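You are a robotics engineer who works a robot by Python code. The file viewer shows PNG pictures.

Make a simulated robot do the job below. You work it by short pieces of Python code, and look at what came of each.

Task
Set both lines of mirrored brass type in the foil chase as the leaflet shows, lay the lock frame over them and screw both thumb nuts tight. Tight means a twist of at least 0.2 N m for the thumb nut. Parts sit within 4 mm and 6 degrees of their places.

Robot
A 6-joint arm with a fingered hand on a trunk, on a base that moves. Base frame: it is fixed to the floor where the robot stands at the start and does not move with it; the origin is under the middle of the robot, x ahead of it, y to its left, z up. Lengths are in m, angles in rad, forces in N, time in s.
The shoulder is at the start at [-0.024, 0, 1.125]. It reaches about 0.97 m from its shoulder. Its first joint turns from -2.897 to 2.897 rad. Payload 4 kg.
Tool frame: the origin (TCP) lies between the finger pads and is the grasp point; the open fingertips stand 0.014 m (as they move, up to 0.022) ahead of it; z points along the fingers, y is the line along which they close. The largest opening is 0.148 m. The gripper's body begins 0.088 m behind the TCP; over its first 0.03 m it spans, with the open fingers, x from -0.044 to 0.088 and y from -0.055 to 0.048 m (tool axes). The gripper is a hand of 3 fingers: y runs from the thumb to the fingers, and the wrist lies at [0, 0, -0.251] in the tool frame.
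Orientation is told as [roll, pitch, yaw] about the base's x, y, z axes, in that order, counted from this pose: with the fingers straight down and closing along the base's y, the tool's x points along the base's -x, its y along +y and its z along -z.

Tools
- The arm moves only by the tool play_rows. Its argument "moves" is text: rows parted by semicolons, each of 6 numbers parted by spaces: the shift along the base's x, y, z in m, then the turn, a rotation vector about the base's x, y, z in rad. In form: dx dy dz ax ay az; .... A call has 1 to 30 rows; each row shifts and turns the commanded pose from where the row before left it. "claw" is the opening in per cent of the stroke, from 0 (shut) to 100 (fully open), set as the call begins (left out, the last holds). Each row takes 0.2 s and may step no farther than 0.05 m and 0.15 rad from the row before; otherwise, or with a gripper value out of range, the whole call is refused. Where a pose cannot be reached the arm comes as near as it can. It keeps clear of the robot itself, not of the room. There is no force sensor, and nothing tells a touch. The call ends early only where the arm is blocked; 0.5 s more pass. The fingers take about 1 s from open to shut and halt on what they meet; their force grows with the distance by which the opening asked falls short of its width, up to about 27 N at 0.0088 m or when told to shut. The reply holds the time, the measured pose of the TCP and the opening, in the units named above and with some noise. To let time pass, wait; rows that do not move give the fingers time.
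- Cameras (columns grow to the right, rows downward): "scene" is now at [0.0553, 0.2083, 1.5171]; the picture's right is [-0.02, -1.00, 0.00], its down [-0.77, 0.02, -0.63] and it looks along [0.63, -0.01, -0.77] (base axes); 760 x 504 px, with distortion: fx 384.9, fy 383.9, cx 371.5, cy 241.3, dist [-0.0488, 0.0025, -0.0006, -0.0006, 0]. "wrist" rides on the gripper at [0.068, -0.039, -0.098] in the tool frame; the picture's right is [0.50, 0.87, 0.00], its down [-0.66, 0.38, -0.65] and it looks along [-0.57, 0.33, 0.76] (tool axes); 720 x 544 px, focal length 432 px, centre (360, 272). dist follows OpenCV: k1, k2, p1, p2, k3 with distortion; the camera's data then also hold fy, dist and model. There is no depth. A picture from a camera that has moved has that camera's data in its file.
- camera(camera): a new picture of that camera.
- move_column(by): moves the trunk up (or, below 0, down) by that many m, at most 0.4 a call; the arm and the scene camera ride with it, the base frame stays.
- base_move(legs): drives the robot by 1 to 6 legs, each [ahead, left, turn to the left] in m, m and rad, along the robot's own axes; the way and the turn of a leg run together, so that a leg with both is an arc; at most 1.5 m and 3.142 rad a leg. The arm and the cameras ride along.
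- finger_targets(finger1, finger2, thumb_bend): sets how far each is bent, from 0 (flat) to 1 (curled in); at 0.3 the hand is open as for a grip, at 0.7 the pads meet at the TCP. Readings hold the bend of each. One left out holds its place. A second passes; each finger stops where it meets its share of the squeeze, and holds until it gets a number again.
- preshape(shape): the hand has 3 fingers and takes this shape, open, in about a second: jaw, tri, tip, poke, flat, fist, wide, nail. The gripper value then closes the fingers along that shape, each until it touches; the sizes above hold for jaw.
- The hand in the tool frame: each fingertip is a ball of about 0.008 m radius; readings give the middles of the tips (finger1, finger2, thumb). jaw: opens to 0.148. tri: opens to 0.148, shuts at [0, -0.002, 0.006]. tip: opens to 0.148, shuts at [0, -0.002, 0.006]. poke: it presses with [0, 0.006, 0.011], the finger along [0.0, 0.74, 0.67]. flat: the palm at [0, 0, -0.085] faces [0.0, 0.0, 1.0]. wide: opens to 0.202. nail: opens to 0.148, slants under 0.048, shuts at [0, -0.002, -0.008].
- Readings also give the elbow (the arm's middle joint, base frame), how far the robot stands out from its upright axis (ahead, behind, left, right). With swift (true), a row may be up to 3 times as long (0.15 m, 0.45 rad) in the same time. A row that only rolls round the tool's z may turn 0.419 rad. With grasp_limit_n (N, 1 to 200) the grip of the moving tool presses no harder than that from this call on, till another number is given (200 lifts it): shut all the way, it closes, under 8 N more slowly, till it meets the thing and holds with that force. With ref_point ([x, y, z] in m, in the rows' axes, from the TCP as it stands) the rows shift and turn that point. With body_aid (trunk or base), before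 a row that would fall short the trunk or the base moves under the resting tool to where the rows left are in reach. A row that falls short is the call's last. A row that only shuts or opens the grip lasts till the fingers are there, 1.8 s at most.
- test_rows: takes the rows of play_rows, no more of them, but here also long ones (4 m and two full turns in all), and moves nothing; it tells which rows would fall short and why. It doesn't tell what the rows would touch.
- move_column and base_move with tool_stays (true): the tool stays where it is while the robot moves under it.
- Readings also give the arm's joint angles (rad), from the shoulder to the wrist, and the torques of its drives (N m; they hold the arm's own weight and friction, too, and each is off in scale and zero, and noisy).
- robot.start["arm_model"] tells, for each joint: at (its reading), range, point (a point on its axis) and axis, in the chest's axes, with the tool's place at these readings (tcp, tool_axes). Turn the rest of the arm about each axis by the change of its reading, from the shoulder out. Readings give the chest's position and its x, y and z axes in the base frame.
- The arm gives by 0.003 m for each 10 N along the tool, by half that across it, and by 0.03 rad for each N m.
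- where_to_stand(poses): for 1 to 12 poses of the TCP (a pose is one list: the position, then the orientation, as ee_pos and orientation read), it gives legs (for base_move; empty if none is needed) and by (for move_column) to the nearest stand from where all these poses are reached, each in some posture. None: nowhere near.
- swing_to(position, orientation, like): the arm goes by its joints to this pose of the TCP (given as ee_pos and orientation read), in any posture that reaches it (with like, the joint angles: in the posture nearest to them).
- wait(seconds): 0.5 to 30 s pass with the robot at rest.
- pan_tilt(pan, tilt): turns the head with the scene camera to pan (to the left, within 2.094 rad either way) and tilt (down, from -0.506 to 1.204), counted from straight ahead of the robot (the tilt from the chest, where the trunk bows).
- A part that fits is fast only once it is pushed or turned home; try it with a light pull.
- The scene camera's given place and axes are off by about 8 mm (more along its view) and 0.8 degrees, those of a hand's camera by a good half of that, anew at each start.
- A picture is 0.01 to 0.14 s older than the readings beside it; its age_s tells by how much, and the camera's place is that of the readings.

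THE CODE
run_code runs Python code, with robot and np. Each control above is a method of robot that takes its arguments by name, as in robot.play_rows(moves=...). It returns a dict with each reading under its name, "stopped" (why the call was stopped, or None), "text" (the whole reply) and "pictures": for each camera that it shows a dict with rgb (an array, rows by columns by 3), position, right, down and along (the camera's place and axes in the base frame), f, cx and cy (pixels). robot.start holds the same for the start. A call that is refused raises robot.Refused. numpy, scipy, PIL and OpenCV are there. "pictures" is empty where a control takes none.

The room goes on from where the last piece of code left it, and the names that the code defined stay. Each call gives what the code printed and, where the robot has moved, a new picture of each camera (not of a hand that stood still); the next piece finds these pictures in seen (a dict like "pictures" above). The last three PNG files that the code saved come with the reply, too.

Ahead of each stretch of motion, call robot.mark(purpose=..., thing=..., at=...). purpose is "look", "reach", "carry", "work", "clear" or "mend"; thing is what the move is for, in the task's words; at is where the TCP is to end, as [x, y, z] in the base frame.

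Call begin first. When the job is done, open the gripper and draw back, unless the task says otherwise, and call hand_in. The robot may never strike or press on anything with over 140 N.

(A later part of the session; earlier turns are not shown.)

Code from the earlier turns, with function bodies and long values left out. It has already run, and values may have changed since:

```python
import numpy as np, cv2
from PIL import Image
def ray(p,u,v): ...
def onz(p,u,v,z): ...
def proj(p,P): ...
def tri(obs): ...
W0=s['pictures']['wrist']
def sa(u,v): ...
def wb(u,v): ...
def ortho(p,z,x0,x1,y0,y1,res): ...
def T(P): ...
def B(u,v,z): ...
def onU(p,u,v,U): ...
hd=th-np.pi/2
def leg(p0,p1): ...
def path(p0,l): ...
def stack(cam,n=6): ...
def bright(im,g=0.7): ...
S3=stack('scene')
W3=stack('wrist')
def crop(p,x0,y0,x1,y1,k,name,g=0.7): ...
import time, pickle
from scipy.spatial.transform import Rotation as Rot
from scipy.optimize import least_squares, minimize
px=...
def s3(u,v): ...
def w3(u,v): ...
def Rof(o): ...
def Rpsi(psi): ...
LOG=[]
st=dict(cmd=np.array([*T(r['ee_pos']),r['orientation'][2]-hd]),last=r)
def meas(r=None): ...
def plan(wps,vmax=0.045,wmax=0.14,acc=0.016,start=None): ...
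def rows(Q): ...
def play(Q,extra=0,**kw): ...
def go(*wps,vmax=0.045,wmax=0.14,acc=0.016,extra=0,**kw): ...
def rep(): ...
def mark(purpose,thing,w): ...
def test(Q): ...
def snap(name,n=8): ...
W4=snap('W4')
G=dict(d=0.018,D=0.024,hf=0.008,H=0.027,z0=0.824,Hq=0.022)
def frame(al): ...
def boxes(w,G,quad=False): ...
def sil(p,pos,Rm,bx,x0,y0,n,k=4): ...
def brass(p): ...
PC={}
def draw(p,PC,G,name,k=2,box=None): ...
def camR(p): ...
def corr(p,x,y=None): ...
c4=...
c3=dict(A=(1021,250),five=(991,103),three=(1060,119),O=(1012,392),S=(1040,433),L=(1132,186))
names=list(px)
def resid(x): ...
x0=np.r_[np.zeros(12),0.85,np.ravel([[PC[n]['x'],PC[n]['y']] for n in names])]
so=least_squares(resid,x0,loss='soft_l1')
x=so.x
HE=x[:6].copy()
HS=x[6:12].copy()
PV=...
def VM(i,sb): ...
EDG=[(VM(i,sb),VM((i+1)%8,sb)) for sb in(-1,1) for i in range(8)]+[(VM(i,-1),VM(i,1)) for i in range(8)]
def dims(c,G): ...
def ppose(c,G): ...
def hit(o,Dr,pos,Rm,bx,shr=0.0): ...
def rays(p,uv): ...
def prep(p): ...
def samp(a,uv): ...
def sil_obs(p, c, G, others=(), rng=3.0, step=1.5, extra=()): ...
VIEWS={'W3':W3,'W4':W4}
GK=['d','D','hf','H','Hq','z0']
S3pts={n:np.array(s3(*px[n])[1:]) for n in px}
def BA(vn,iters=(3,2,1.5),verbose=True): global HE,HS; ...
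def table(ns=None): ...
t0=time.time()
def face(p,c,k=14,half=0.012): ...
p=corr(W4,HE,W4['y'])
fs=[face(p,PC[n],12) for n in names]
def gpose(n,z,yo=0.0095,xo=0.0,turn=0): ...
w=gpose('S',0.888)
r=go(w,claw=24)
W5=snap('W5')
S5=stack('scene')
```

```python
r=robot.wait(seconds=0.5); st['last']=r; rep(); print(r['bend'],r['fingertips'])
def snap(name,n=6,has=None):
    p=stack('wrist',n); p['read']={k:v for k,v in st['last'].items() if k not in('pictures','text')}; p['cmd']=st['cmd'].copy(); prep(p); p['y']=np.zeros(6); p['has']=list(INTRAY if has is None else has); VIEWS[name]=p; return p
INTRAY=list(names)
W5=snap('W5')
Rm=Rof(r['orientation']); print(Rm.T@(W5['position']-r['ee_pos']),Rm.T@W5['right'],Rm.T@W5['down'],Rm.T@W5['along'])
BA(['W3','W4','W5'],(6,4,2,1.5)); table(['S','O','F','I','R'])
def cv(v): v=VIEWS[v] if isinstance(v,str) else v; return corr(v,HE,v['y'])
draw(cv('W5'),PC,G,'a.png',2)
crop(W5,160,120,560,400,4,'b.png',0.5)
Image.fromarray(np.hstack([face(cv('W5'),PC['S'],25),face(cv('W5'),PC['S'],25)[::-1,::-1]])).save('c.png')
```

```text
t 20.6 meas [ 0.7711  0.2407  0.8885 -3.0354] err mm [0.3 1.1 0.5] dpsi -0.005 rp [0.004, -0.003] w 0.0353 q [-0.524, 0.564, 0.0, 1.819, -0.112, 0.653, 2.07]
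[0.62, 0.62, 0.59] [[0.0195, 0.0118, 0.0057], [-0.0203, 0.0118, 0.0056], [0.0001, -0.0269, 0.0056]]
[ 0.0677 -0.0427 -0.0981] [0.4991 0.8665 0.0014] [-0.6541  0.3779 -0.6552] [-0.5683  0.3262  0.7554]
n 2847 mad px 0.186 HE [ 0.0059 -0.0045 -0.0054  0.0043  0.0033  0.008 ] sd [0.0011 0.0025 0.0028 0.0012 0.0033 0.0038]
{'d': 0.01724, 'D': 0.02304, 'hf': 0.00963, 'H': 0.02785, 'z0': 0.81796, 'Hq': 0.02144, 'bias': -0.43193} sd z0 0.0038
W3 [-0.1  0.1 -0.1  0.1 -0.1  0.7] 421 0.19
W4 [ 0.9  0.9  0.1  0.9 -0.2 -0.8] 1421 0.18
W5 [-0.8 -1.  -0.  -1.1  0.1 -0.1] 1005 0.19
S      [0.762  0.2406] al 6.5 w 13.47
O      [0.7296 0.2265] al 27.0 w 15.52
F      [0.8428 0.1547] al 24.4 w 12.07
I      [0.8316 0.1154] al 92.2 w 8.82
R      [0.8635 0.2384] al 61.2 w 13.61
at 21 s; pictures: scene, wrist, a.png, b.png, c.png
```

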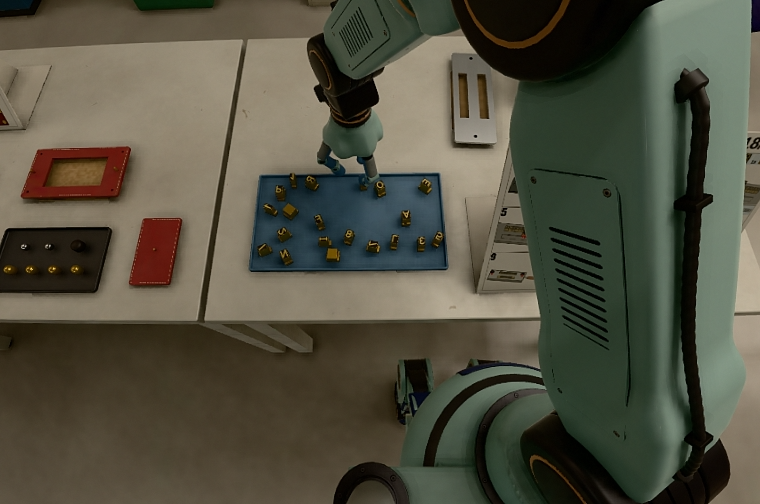

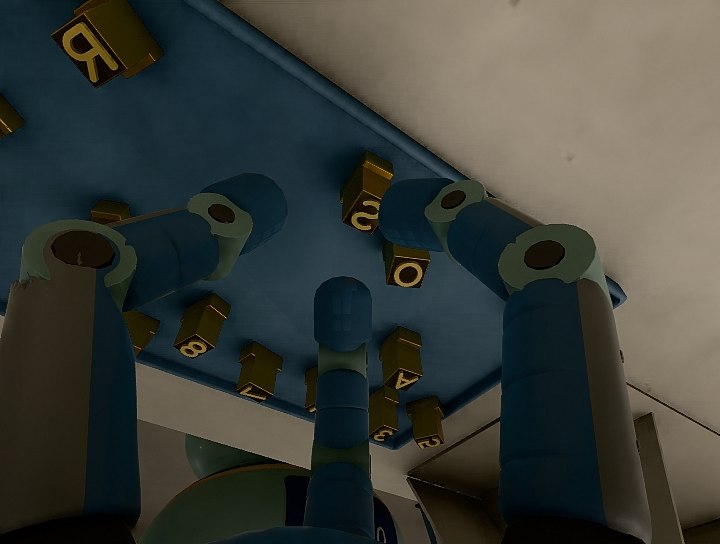

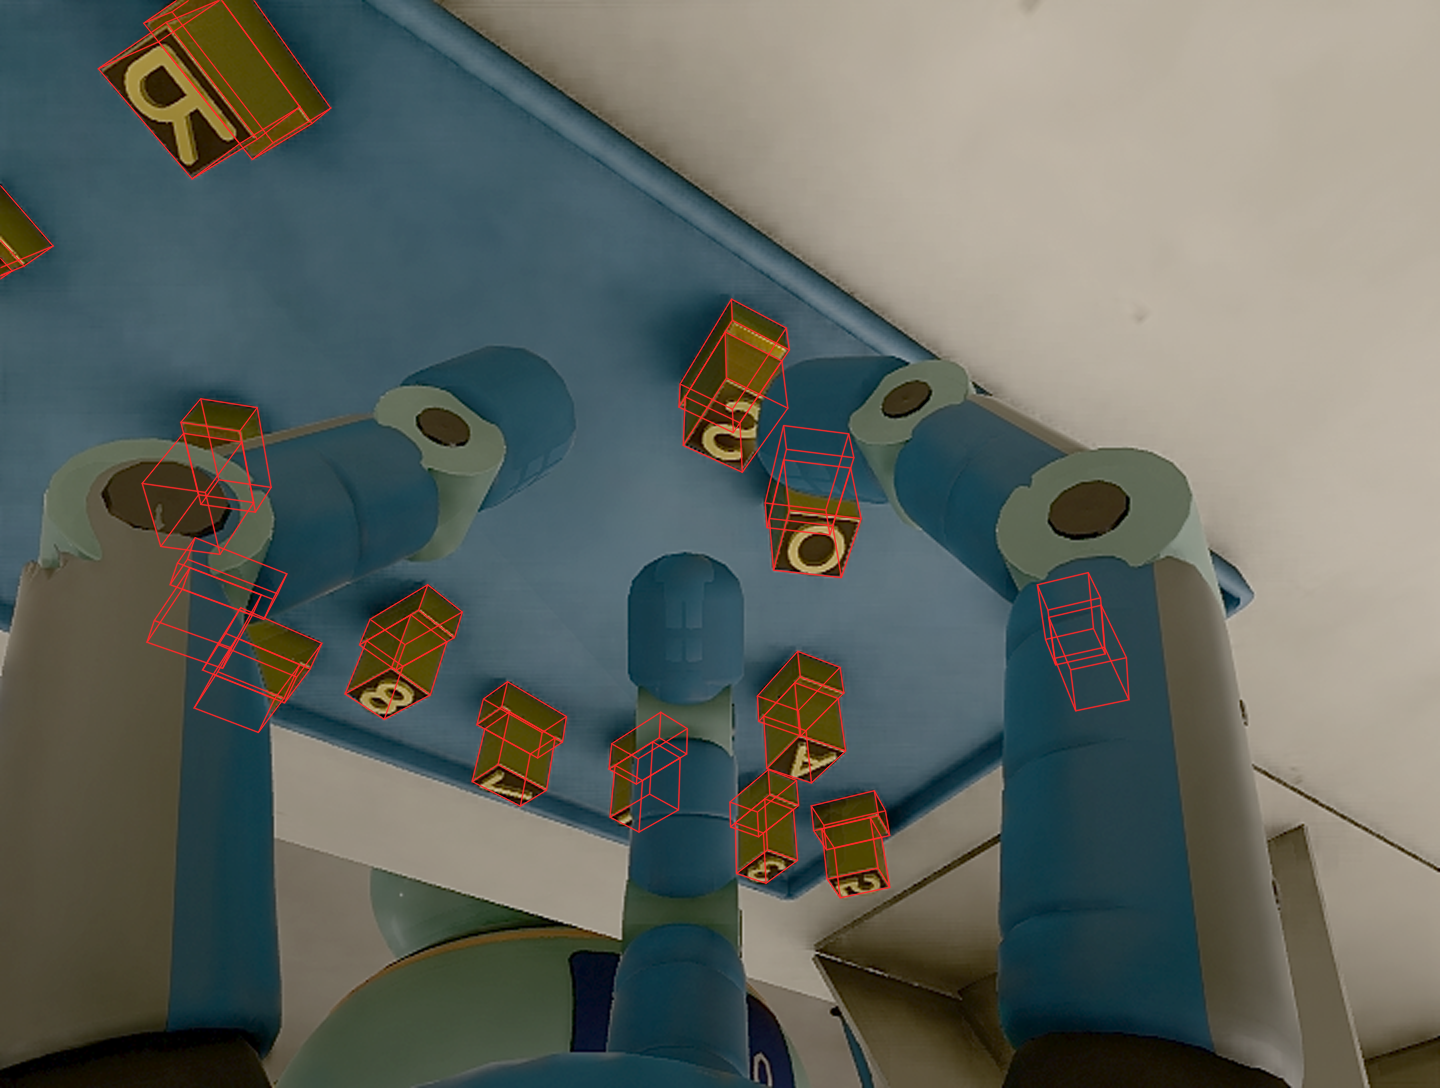

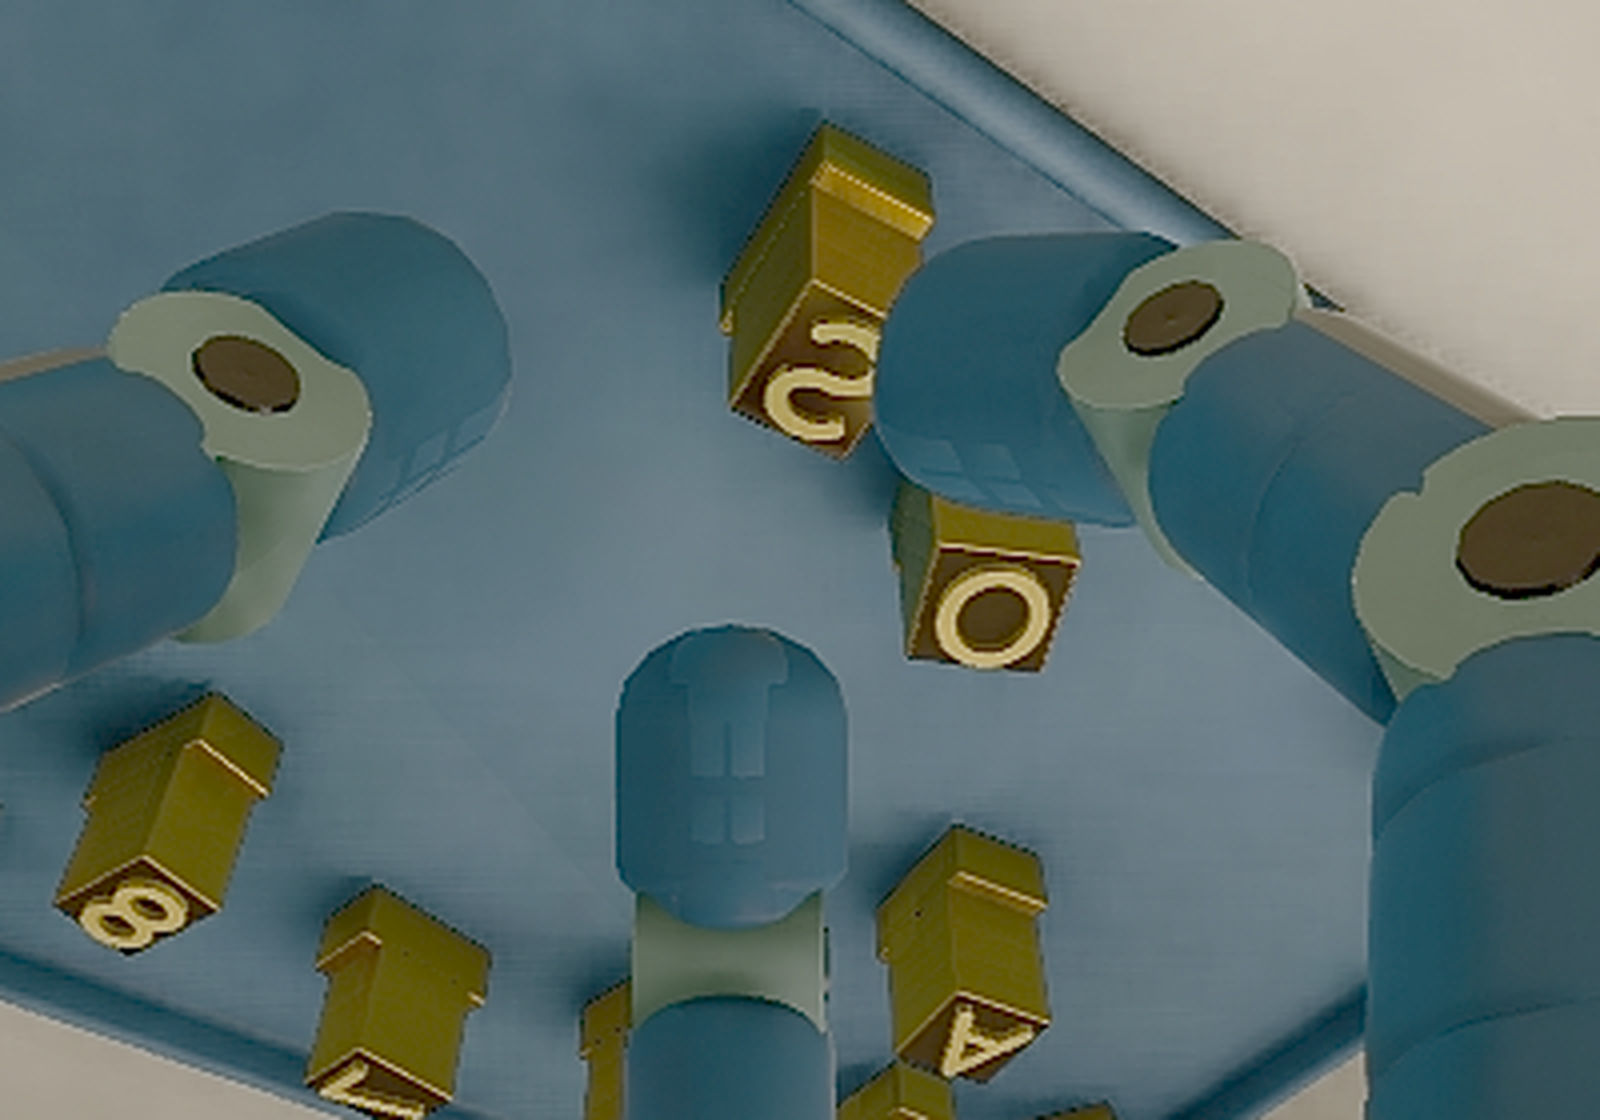

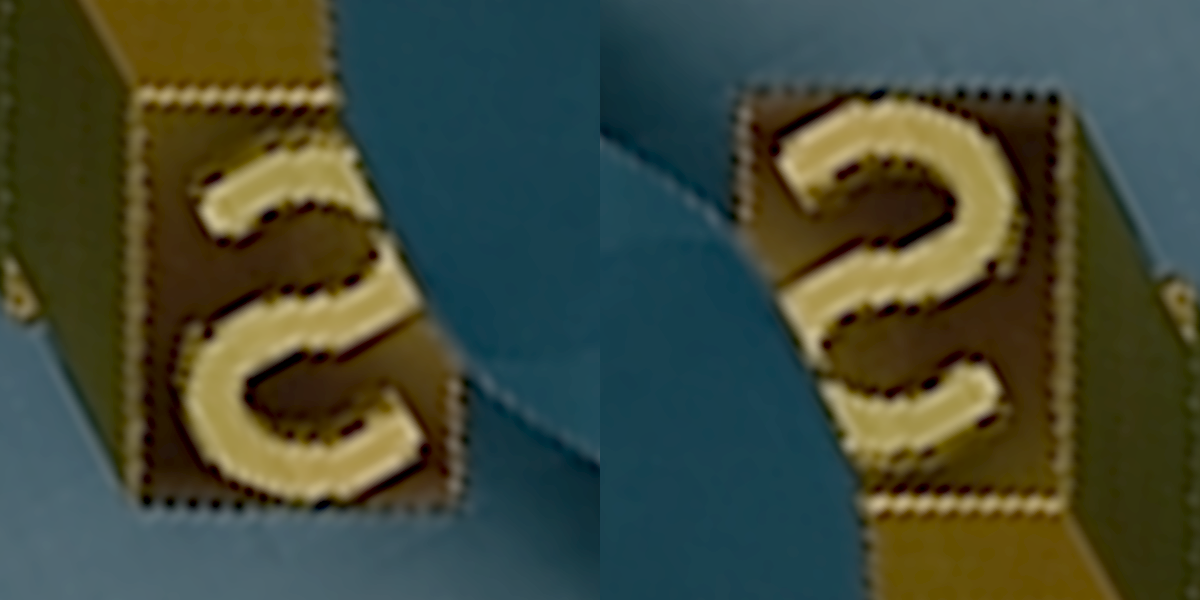

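```python
def rel(p,r):
    Rm=Rof(r['orientation']); return np.r_[Rm.T@(p['position']-r['ee_pos']),Rm.T@p['right'],Rm.T@p['along']]
r=st['last']
print(rel(seen['wrist'],r)); print(rel(W5,r))
for i in range(3):
    p=robot.camera(camera='wrist')['pictures']['wrist']; print(rel(p,r),p['age_s'])
print(rel(W0,robot.start)); print(rel(W4,W4['read']))
for l in LOG: print(l[1]['ee_pos'],l[1]['orientation'])
import os,glob
print(sorted(os.listdir('.'))[:80])
print(S3['position'],S5['position'],seen['scene']['position'],S3['along'],S5['along'],seen['scene']['along'])
```

```text
[ 0.0677 -0.0427 -0.0981  0.4991  0.8665  0.0014 -0.5683  0.3262  0.7554]
[ 0.0677 -0.0427 -0.0981  0.4991  0.8665  0.0014 -0.5683  0.3262  0.7554]
[ 0.0677 -0.0427 -0.0981  0.4991  0.8665  0.0014 -0.5683  0.3262  0.7554] 0.043
[ 0.0677 -0.0427 -0.0981  0.4991  0.8665  0.0014 -0.5683  0.3262  0.7554] 0.043
[ 0.0677 -0.0427 -0.0981  0.4991  0.8665  0.0014 -0.5683  0.3262  0.7554] 0.043
[ 0.0677 -0.038  -0.0962  0.4988  0.8667 -0.0023 -0.565   0.3272  0.7574]
[ 0.0678 -0.0398 -0.0987  0.5017  0.8651 -0.0005 -0.5648  0.3281  0.7571]
[1.1511, 0.2729, 0.9899] [0.001, -0.003, 2.02]
[1.1287, 0.2962, 0.8882] [0.004, -0.005, 2.13]
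['.link', '.mark', '.new', '.shown', 'a.png', 'b.png', 'c.png', 'now.json', 'pics', 'printed.txt']
[0.9302 0.6221 1.4945] [0.9315 0.6215 1.4945] [0.9315 0.6214 1.4945] [ 0.1583 -0.3284 -0.9312] [ 0.1577 -0.328  -0.9314] [ 0.1577 -0.328  -0.9314]
at 21 s; pictures: none, as the robot has not moved
```

```python
CP=np.array([0.0678,-0.0392,-0.098]); cr=np.array([0.5,np.sqrt(3)/2,0]); ca=np.array([-0.5660,0.3268,0.7568]); ca/=np.linalg.norm(ca); ca-=cr*(ca@cr); CR=np.stack([cr,np.cross(ca,cr),ca],1)
def setpose(p,ee,o):
    Rm=Rof(o); p['position']=np.array(ee)+Rm@CP; p['right'],p['down'],p['along']=(Rm@CR).T; p['ee']=np.array(ee,float); p['Rm']=Rm
for v in ('W4','W5'):
    p=VIEWS[v]; p['given']={k:p[k] for k in('position','right','down','along')}; setpose(p,p['read']['ee_pos'],p['read']['orientation'])
def snap(name,n=6,has=None):
    p=stack('wrist',n); r=st['last']; p['read']={k:v for k,v in r.items() if k not in('pictures','text')}; p['cmd']=st['cmd'].copy(); prep(p); p['y']=np.zeros(6); p['has']=list(INTRAY if has is None else has); VIEWS[name]=p
    p['given']={k:p[k] for k in('position','right','down','along')}; p['rel']=rel(p,r); setpose(p,r['ee_pos'],r['orientation']); return p
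BA(['W3','W4','W5'],(4,2,1.5)); table(['S','O'])
def toolcam(he=None):
    p=dict(position=CP,right=CR[:,0],down=CR[:,1],along=CR[:,2],f=432.1,cx=360.,cy=272.); return corr(p,HE if he is None else he)
print(toolcam()['position'])
def ballpts(p,c,rad,n=90):
    v=c-p['position']; D=np.linalg.norm(v); v/=D; a=np.cross(v,[0,0,1.]); a/=np.linalg.norm(a); b=np.cross(v,a); t=np.linspace(0,2*np.pi,n); s_=rad/D
    return proj(p,p['position']+np.sqrt(1-s_*s_)*v+s_*(np.outer(np.cos(t),a)+np.outer(np.sin(t),b)))
def drawtips(v,name,box,k,rad=(0.008,),he=None):
    x0,y0,x1,y1=box; im=cv2.resize(bright(v['rgb'][y0:y1,x0:x1],0.5),None,fx=k,fy=k,interpolation=cv2.INTER_CUBIC)
    for c in v['read']['fingertips']:
        for rr in rad:
            uv=(ballpts(toolcam(he),np.array(c),rr)-[x0,y0]+.5)*k-.5; cv2.polylines(im,[np.round(uv*16).astype(np.int32)],True,(255,60,60),1,cv2.LINE_AA,4)
    Image.fromarray(im).save(name)
drawtips(W5,'a.png',(180,140,500,380),5); drawtips(W4,'b.png',(0,40,720,460),2)
```

```text
n 2809 mad px 0.185 HE [ 0.0041 -0.0049 -0.0062  0.0028  0.0061  0.0044] sd [0.0011 0.0025 0.0028 0.0012 0.0033 0.0038]
{'d': 0.01721, 'D': 0.02293, 'hf': 0.00968, 'H': 0.02786, 'z0': 0.81783, 'Hq': 0.02137, 'bias': -0.4024} sd z0 0.0038
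W3 [-0.   0.  -0.2 -0.   0.2  0.2] 412 0.19
W4 [-0.2  0.   0.4 -0.5 -0.   1.1] 1401 0.18
W5 [ 0.2 -0.  -0.2  0.2  0.3 -1.3] 996 0.19
S      [0.7614 0.2405] al 6.5 w 13.27
O      [0.7288 0.2265] al 27.4 w 15.47
[ 0.0765 -0.0395 -0.0995]
at 21 s; pictures: a.png, b.png
```

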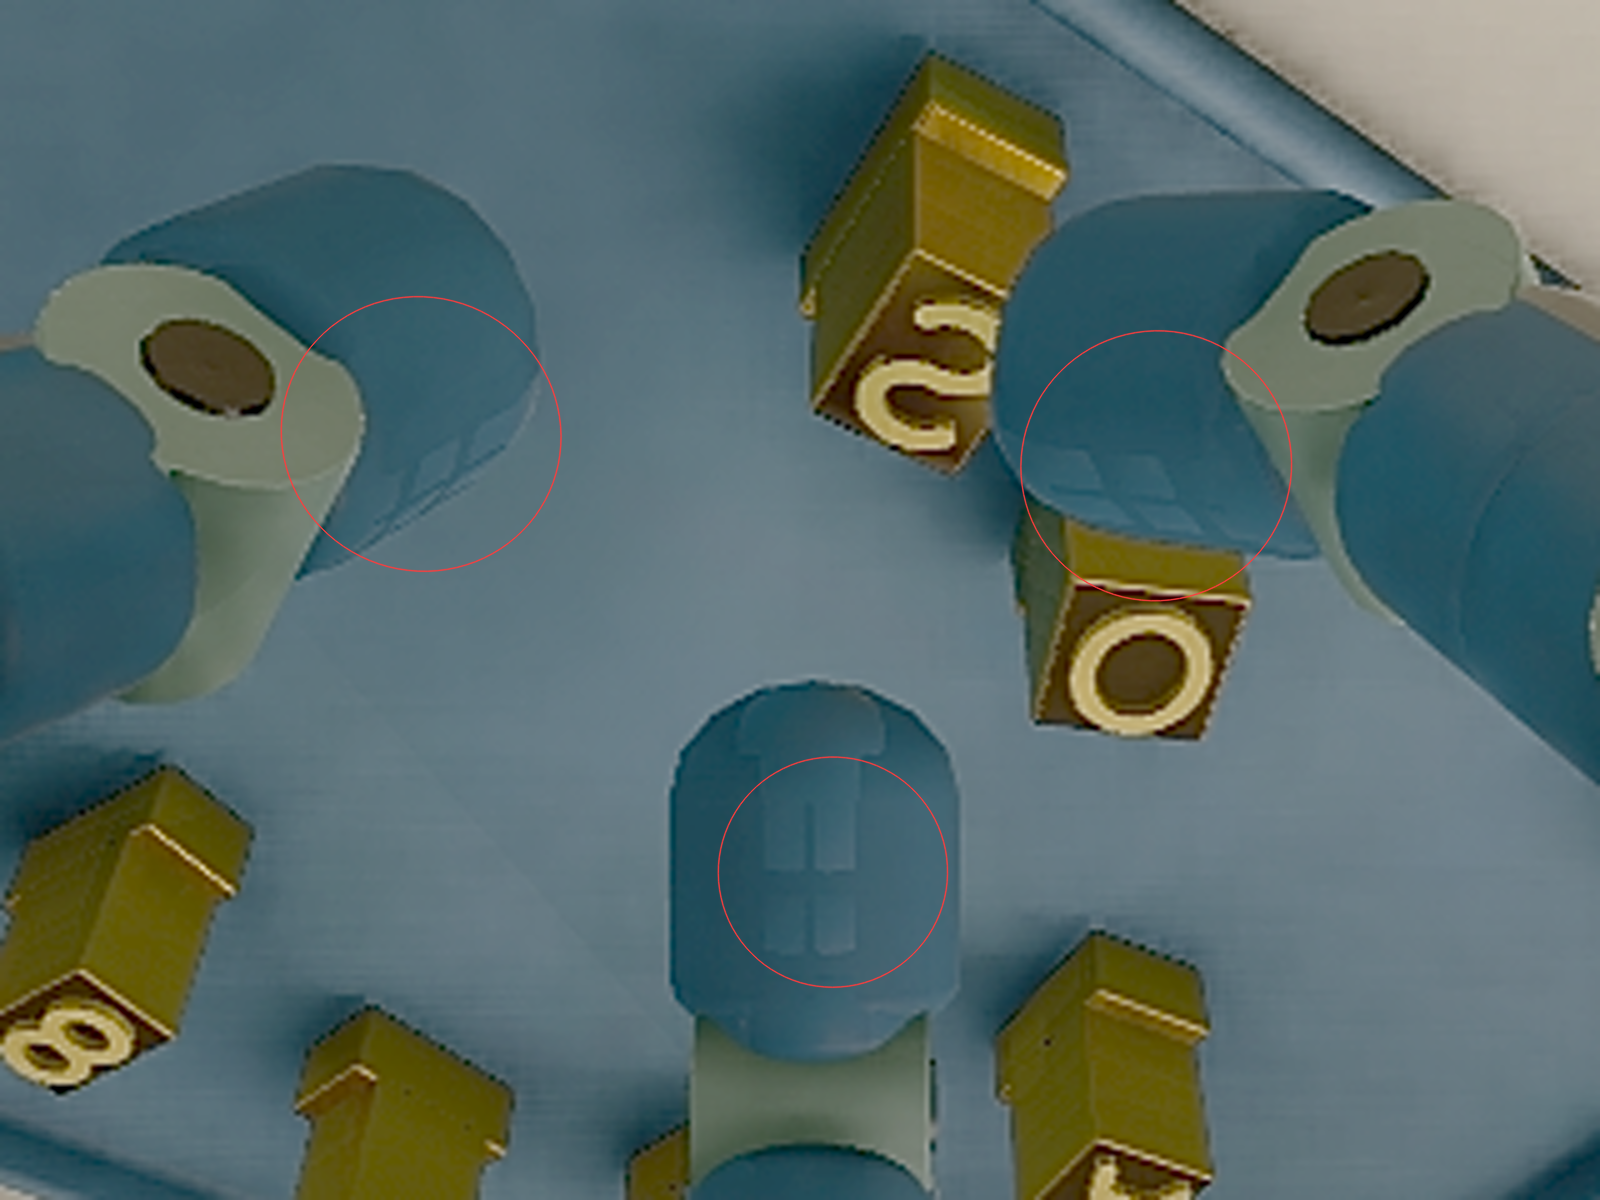

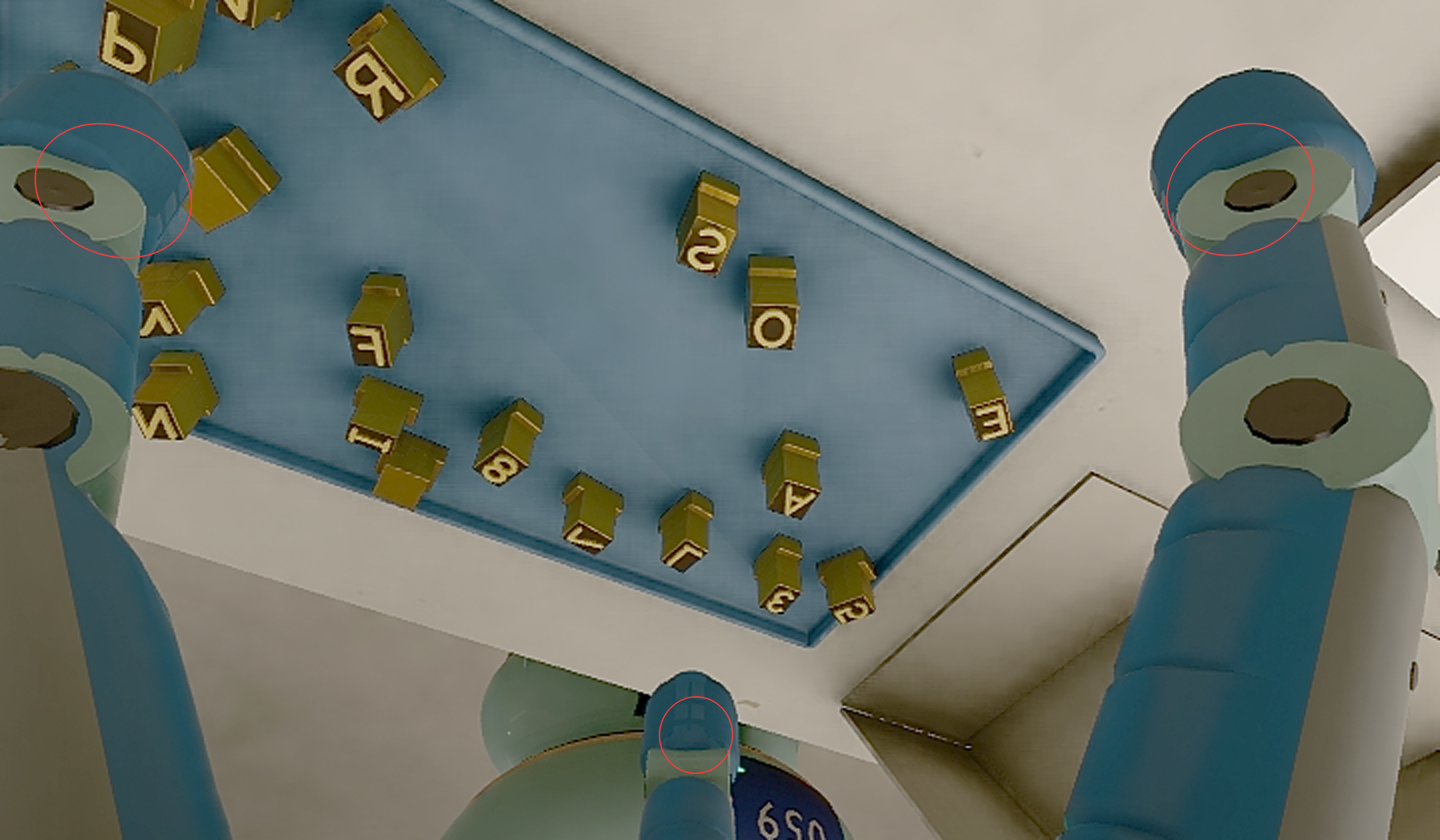

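```python
def cp(pts,x0,y0,k): return (np.array(pts,float)+.5)/k-.5+[x0,y0]
TIP=[]
f5=np.array(W5['read']['fingertips']); f4=np.array(W4['read']['fingertips'])
TIP.append((f5[2],cp([(320,168),(365,166),(410,173),(465,208),(500,250),(527,295),(537,330),(537,380),(520,425)],180,140,5)))
TIP.append((f5[0],cp([(1150,194),(1110,200),(1075,214),(1040,245),(1008,295),(994,350),(992,405),(1003,455),(1030,497),(1065,516)],180,140,5)))
TIP.append((f5[1],cp([(670,800),(680,752),(715,713),(765,687),(815,680),(865,687),(915,713),(948,752),(960,800)],180,140,5)))
TIP.append((f4[0],cp([(1158,200),(1150,160),(1163,125),(1190,95),(1228,74),(1270,69),(1305,80),(1340,110)],0,40,2)))
TIP.append((f4[1],cp([(645,715),(652,692),(670,677),(692,671),(715,678),(731,695),(737,718)],0,40,2)))
TIP.append((f4[2],cp([(20,85),(60,70),(100,72),(135,88),(170,122),(188,160),(191,195)],0,40,2)))
def tipres(he,rad,dr):
    p=toolcam(he); out=[]
    for c,uv in TIP:
        c=c+np.r_[c[:2]/np.linalg.norm(c[:2])*dr,0]
        d=rays(p,uv); d/=np.linalg.norm(d,axis=1)[:,None]; out.append(np.linalg.norm(np.cross(d,c-p['position']),axis=1)-rad)
    return out
for free in (0,1):
    so=least_squares(lambda x:np.r_[np.concatenate(tipres(x[:6],x[6],x[7]*free))/0.0005,x[:3]/0.004,(x[3:6]-HE[3:]*0.5)/0.004,x[7]/0.01],np.r_[np.zeros(6),0.01,0])
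    x=so.x; print(x,toolcam(x[:6])['position'],np.sqrt(np.diag(np.linalg.inv(so.jac.T@so.jac)))); print([np.round(e*1000,1) for e in tipres(x[:6],x[6],x[7]*free)])
drawtips(W5,'a.png',(180,140,500,380),5,(x[6],),x[:6])
```

```text
[ 0.0063 -0.0002 -0.0039  0.0018 -0.0005  0.0037  0.0094  0.    ] [ 0.0733 -0.0351 -0.1008] [0.0005 0.0004 0.0003 0.0028 0.0033 0.0021 0.0001 0.01  ]
[array([ 1.3,  0.9,  0.6, -0.3, -0.9, -1. , -1. , -0.9, -0.9]), array([ 1.3,  1.1,  0.9,  0.3, -0.4, -0.9, -0.8, -0.5, -0.2, -0.5]), array([ 0.5,  0.5, -0.1, -0.6, -0.8, -0.5,  0. ,  0.5,  0.7]), array([ 1. ,  0.5, -0.2, -0.7, -0.8, -0.6, -0.2,  1.1]), array([ 0.5,  0.4, -0.2, -0.1,  0. ,  0.3,  0.7]), array([-0.4, -0.5, -0.4, -0.4, -0.2,  0.5,  1.6])]
[ 0.0065 -0.0008 -0.0073 -0.0006 -0.0002  0.0039  0.0102  0.002 ] [ 0.0757 -0.0363 -0.103 ] [0.0005 0.0004 0.0006 0.0027 0.0033 0.0021 0.0002 0.0003]
[array([ 0.4,  0.3,  0.3, -0.2, -0.5, -0.4, -0.3, -0.2, -0.4]), array([ 0.7,  0.8,  0.8,  0.5,  0.1, -0.2, -0.2,  0.1,  0.1, -0.4]), array([0.2, 0.7, 0.5, 0.3, 0.2, 0.3, 0.6, 0.7, 0.4]), array([ 0.2, -0.1, -0.6, -0.8, -0.8, -0.6, -0.4,  0.7]), array([-0.1, -0. , -0.5, -0.3, -0.3, -0. ,  0.2]), array([-0.6, -0.6, -0.4, -0.4, -0.4,  0. ,  0.9])]
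at 21 s; pictures: a.png
```

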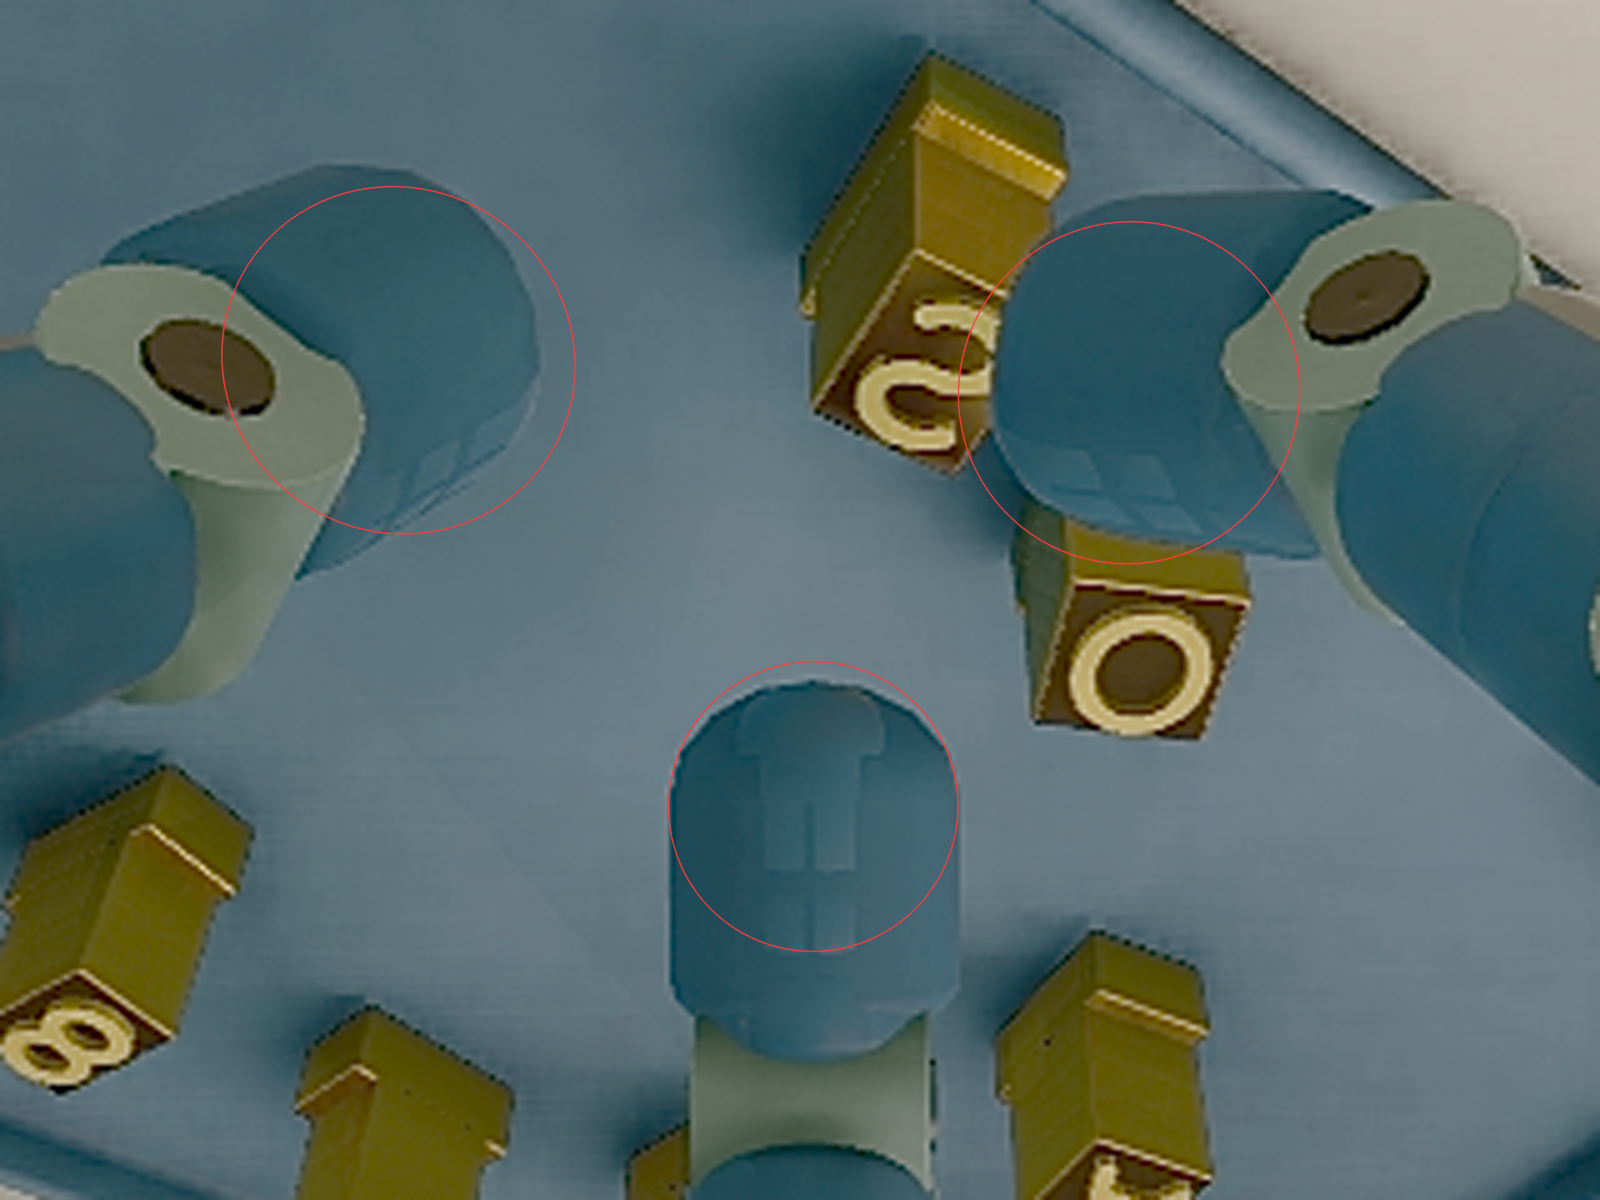

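```python
TIPR,TIPD=0.0102,0.002
for v in VIEWS.values(): v['sig']=(0.0003,0.0012)
W3['sig']=(0.0015,0.002)
def BA(vn,iters=(3,2,1.5),verbose=True):
    global HE,HS
    for rng in iters:
        obs=[]
        for k,v in enumerate(vn):
            p=corr(VIEWS[v],HE,VIEWS[v]['y'])
            for i,n in enumerate(names):
                if n not in p['has']: continue
                o=sil_obs(p,PC[n],G,[PC[m] for m in p['has'] if m!=n],rng,step=2.0)
                if o is not None and len(o[0])>10: obs.append((k,i,*o))
        nv=len(vn); sg=np.array([VIEWS[v]['sig'] for v in vn])
        x0=np.r_[HE,HS,[G[k] for k in GK],G['bias'],np.ravel([[PC[n][k] for k in('x','y','al','w')] for n in names]),np.ravel([VIEWS[v]['y'] for v in vn])]
        K=np.concatenate([np.full(len(o[2]),o[0]) for o in obs]);I=np.concatenate([np.full(len(o[2]),o[1]) for o in obs])
        M=np.concatenate([o[2] for o in obs]);N=np.concatenate([o[3] for o in obs]);TG=np.concatenate([o[4] for o in obs])
        isq=np.array([PC[n]['q'] for n in names]); al0=np.array([PC[n]['al'] for n in names]); wz=np.array([PC[n]['w'] for n in names])
        def data(x):
            g=x[12:19];P=x[19:99].reshape(20,4);Y=x[99:].reshape(nv,6)
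            dm=np.stack([np.full(20,g[0]),np.full(20,g[1]),np.full(20,g[2]),np.where(isq,g[4],g[3]),P[:,3]],1)
            l=np.einsum('nij,nj->ni',M,dm[I]);c,s_=np.cos(P[I,2]),np.sin(P[I,2])
            X=np.stack([P[I,0]+c*l[:,0]-s_*l[:,1],P[I,1]+s_*l[:,0]+c*l[:,1],g[5]+l[:,2]],1); e=np.zeros(len(X))
            for k,v in enumerate(vn):
                m=K==k
                if m.any(): e[m]=((proj(corr(VIEWS[v],x[:6],Y[k]),X[m])-TG[m])*N[m]).sum(1)+g[6]
            return e,dm,P,Y,g
        def res(x):
            e,dm,P,Y,g=data(x); e=e/0.35; e=np.sign(e)*np.sqrt(2*np.log1p(e*e/2))*0.6
            sp=(proj(corr(S3,x[6:12]),np.c_[P[:,:2],g[5]+dm[:,3]])-np.array([S3pts[n] for n in names]))/0.8
            return np.concatenate([e,sp.ravel(),np.concatenate(tipres(x[:6],TIPR,TIPD))/0.002,x[:3]/0.005,x[3:6]/0.006,x[6:9]/0.008,x[9:12]/0.012,(Y[:,:3]/sg[:,:1]).ravel(),(Y[:,3:]/sg[:,1:]).ravel(),(P[:,2]-al0)/0.1,(P[:,3]-wz)/0.002,[g[6]/0.3]])
        xs=np.r_[np.full(18,1e-3),0.3,np.tile([1e-3,1e-3,.03,1e-3],20),np.full(6*nv,1e-3)]
        so=least_squares(res,x0,x_scale=xs,max_nfev=10); x=so.x
        HE=x[:6].copy();HS=x[6:12].copy()
        for k,val in zip(GK+['bias'],x[12:19]): G[k]=val
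        for i,n in enumerate(names):
            for k,val in zip(('x','y','al','w'),x[19+4*i:23+4*i]): PC[n][k]=val
        for k,v in enumerate(vn): VIEWS[v]['y']=x[99+6*k:105+6*k].copy()
    e=data(x)[0]; sd=np.sqrt(np.diag(np.linalg.inv(so.jac.T@so.jac)))
    if verbose:
        print('n',len(e),'mad px',np.median(np.abs(e)).round(3),'HE',HE,'sd',sd[:6],'cam',toolcam()['position']); print({k:round(float(v),5) for k,v in G.items()},'sd z0',sd[17].round(4))
        for k,v in enumerate(vn): print(v,np.round(VIEWS[v]['y']*1000,1),(K==k).sum(),np.median(np.abs(e[K==k])).round(2))
    return sd
BA(['W3','W4','W5'],(3,2,1.5)); table(['S','O'])
def tipxy(claw):
    rf=0.0231+(claw-24)*0.00076; rt=0.0269+(claw-24)*0.00076
    return np.array([[.866*rf,.5*rf],[-.866*rf,.5*rf],[0,-rt]])
def clear(n,w,claw,quiet=False):
    # clearance of each finger (ball, slanted shank) to the other sorts
    R=Rpsi(w[3]); P=B(*w[:3]); out=[]
    for t in tipxy(claw):
        u=t/np.linalg.norm(t); best=(1,'')
        for s_ in(0,.006,.012,.018,.024):
            c=P+R@np.r_[t+u*(TIPD+s_*0.66),0.0057-s_*0.75]
            for m in INTRAY:
                if m==n: continue
                pos,Rm=ppose(PC[m],G); l=(c-pos)@Rm
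                for lo,hi in boxes(PC[m]['w'],G,PC[m]['q']):
                    d=np.linalg.norm(l-np.clip(l,lo,hi))-0.0105
                    if d<best[0]: best=(d,m)
        out.append((round(best[0]*1000,1),best[1]))
    return out
zg=G['z0']+0.0212+0.0057; print(zg)
for n in ['S','F','I','L','A','R','E','N','O','Qa','Qb','one_a','one_b','eight','slash','two','seven','five']:
    keep=INTRAY
    print(n,clear(n,gpose(n,zg),24),'| flipped',clear(n,gpose(n,zg,turn=np.pi),24))
    INTRAY=[m for m in INTRAY if m!=n]
INTRAY=list(names)
print(gpose('S',zg),meas())
```

```text
n 2164 mad px 0.185 HE [ 0.0055 -0.0004 -0.008   0.003   0.0057  0.0051] sd [0.0006 0.0005 0.001  0.0013 0.0025 0.0028] cam [ 0.0754 -0.0373 -0.1038]
{'d': 0.01712, 'D': 0.02289, 'hf': 0.00962, 'H': 0.02768, 'z0': 0.82364, 'Hq': 0.02128, 'bias': -0.42814} sd z0 0.001
W3 [-1.6 -0.1 -1.8 -0.1  0.6  0.3] 325 0.2
W4 [-0.3  0.  -0.  -0.5 -0.1  1.2] 1076 0.18
W5 [ 0.3 -0.   0.1  0.2  0.3 -1.2] 763 0.19
S      [0.7596 0.2401] al 6.7 w 13.36
O      [0.7273 0.2262] al 27.2 w 15.43
0.8505358776867347
S [(np.float64(26.6), 'O'), (np.float64(7.7), 'O'), (np.float64(27.9), 'R')] | flipped [(np.float64(14.6), 'O'), (np.float64(29.6), 'O'), (np.float64(-2.7), 'O')]
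F [(np.float64(28.1), 'Qa'), (np.float64(1.0), 'I'), (np.float64(1.4), 'two')] | flipped [(np.float64(-3.9), 'I'), (np.float64(16.3), 'Qa'), (np.float64(28.9), 'eight')]
I [(np.float64(21.1), 'two'), (np.float64(-0.9), 'eight'), (np.float64(-3.7), 'Qb')] | flipped [(np.float64(1.7), 'eight'), (np.float64(20.7), 'Qb'), (np.float64(37.1), 'eight')]
L [(np.float64(11.5), 'seven'), (np.float64(9.5), 'A'), (np.float64(-9.3), 'three')] | flipped [(np.float64(0.8), 'A'), (np.float64(19.9), 'seven'), (np.float64(0.0), 'seven')]
A [(np.float64(17.4), 'three'), (np.float64(24.0), 'O'), (np.float64(28.5), 'five')] | flipped [(np.float64(29.4), 'E'), (np.float64(5.4), 'three'), (np.float64(36.8), 'seven')]
R [(np.float64(0.6), 'one_a'), (np.float64(40.7), 'one_a'), (np.float64(7.1), 'Qa')] | flipped [(np.float64(38.7), 'one_a'), (np.float64(-7.0), 'one_a'), (np.float64(42.7), 'one_a')]
E [(np.float64(56.0), 'O'), (np.float64(77.2), 'five'), (np.float64(48.1), 'O')] | flipped [(np.float64(60.8), 'five'), (np.float64(38.4), 'O'), (np.float64(97.6), 'O')]
N [(np.float64(-3.8), 'two'), (np.float64(44.2), 'slash'), (np.float64(15.5), 'slash')] | flipped [(np.float64(41.6), 'slash'), (np.float64(2.7), 'two'), (np.float64(23.7), 'Qb')]
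O [(np.float64(109.6), 'eight'), (np.float64(79.7), 'three'), (np.float64(57.4), 'eight')] | flipped [(np.float64(69.6), 'eight'), (np.float64(105.2), 'eight'), (np.float64(114.6), 'three')]
Qa [(np.float64(9.1), 'one_b'), (np.float64(15.3), 'one_a'), (np.float64(26.9), 'two')] | flipped [(np.float64(22.6), 'P'), (np.float64(1.5), 'two'), (np.float64(-1.8), 'P')]
Qb [(np.float64(37.3), 'eight'), (np.float64(8.2), 'eight'), (np.float64(58.3), 'eight')] | flipped [(np.float64(19.7), 'eight'), (np.float64(40.6), 'eight'), (np.float64(9.9), 'eight')]
one_a [(np.float64(0.3), 'P'), (np.float64(30.6), 'P'), (np.float64(47.4), 'P')] | flipped [(np.float64(33.0), 'P'), (np.float64(9.4), 'P'), (np.float64(8.8), 'P')]
one_b [(np.float64(22.0), 'P'), (np.float64(23.1), 'P'), (np.float64(27.7), 'slash')] | flipped [(np.float64(10.7), 'two'), (np.float64(27.1), 'P'), (np.float64(-10.5), 'P')]
eight [(np.float64(29.4), 'seven'), (np.float64(26.7), 'seven'), (np.float64(51.4), 'two')] | flipped [(np.float64(32.3), 'seven'), (np.float64(34.4), 'seven'), (np.float64(-10.5), 'seven')]
slash [(np.float64(45.3), 'two'), (np.float64(-3.1), 'two'), (np.float64(43.5), 'two')] | flipped [(np.float64(2.2), 'two'), (np.float64(45.9), 'two'), (np.float64(30.4), 'two')]
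two [(np.float64(75.8), 'P'), (np.float64(48.6), 'P'), (np.float64(101.1), 'P')] | flipped [(np.float64(61.5), 'P'), (np.float64(80.7), 'P'), (np.float64(26.8), 'P')]
seven [(np.float64(91.6), 'three'), (np.float64(35.6), 'three'), (np.float64(85.3), 'three')] | flipped [(np.float64(42.3), 'three'), (np.float64(93.0), 'three'), (np.float64(66.7), 'three')]
five [(np.float64(-4.3), 'three'), (np.float64(29.3), 'three'), (np.float64(47.5), 'three')] | flipped [(np.float64(32.5), 'three'), (np.float64(6.2), 'three'), (np.float64(9.6), 'three')]
[ 0.769   0.239   0.8505 -3.0241] [ 0.7711  0.2407  0.8885 -3.0354]
at 21 s; pictures: none, as the robot has not moved
```

```python
st['cmd']=st['cmd']+np.array([0.0005,0.0011,0.0003,-0.0045])
w=gpose('S',zg)
r=go(w,acc=0.012)
W6=snap('W6'); print(W6['rel'])
def toolframe(v,c):
    v=VIEWS[v] if isinstance(v,str) else v; p=cv(v); tc=toolcam()
    Rw=camR(p)@camR(tc).T; tw=p['position']-Rw@tc['position']; pos,Rm=ppose(c,G)
    return Rw.T@(pos-tw),Rw.T@Rm
W6['sig']=(0.0003,0.0012)
BA(['W3','W4','W5','W6'],(4,2,1.5)); a,b=toolframe('W6',PC['S']); print(a,np.degrees(np.arctan2(b[1,0],b[0,0])))
draw(cv('W6'),PC,G,'a.png',4,(180,120,540,400))
```

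```text
t 21.9 meas [ 0.7695  0.239   0.8503 -3.0174] err mm [ 0.5 -0.  -0.2] dpsi 0.007 rp [-0.001, 0.002] w 0.035 q [-0.515, 0.634, 0.0, 1.836, -0.122, 0.559, 2.058]
[ 0.0683 -0.0391 -0.0977  0.4992  0.8665  0.0007 -0.5665  0.3257  0.7568]
n 2971 mad px 0.184 HE [ 0.0056 -0.0004 -0.0078  0.0031  0.0049  0.0061] sd [0.0006 0.0005 0.001  0.0011 0.0024 0.0028] cam [ 0.0753 -0.0371 -0.1036]
{'d': 0.01704, 'D': 0.02289, 'hf': 0.00957, 'H': 0.02774, 'z0': 0.82374, 'Hq': 0.02135, 'bias': -0.44489} sd z0 0.001
W3 [-1.3  0.2 -2.1  0.1  0.3  0.7] 328 0.2
W4 [-0.   0.1  0.  -0.5  0.1  1.5] 1080 0.18
W5 [ 0.6  0.1  0.2  0.4  0.9 -0.7] 762 0.19
W6 [-0.6 -0.2 -0.1 -0.3 -0.9 -1.2] 801 0.18
[0.     0.0091 0.0265] 0.49526661743672523
at 22 s; pictures: scene, wrist, a.png
```

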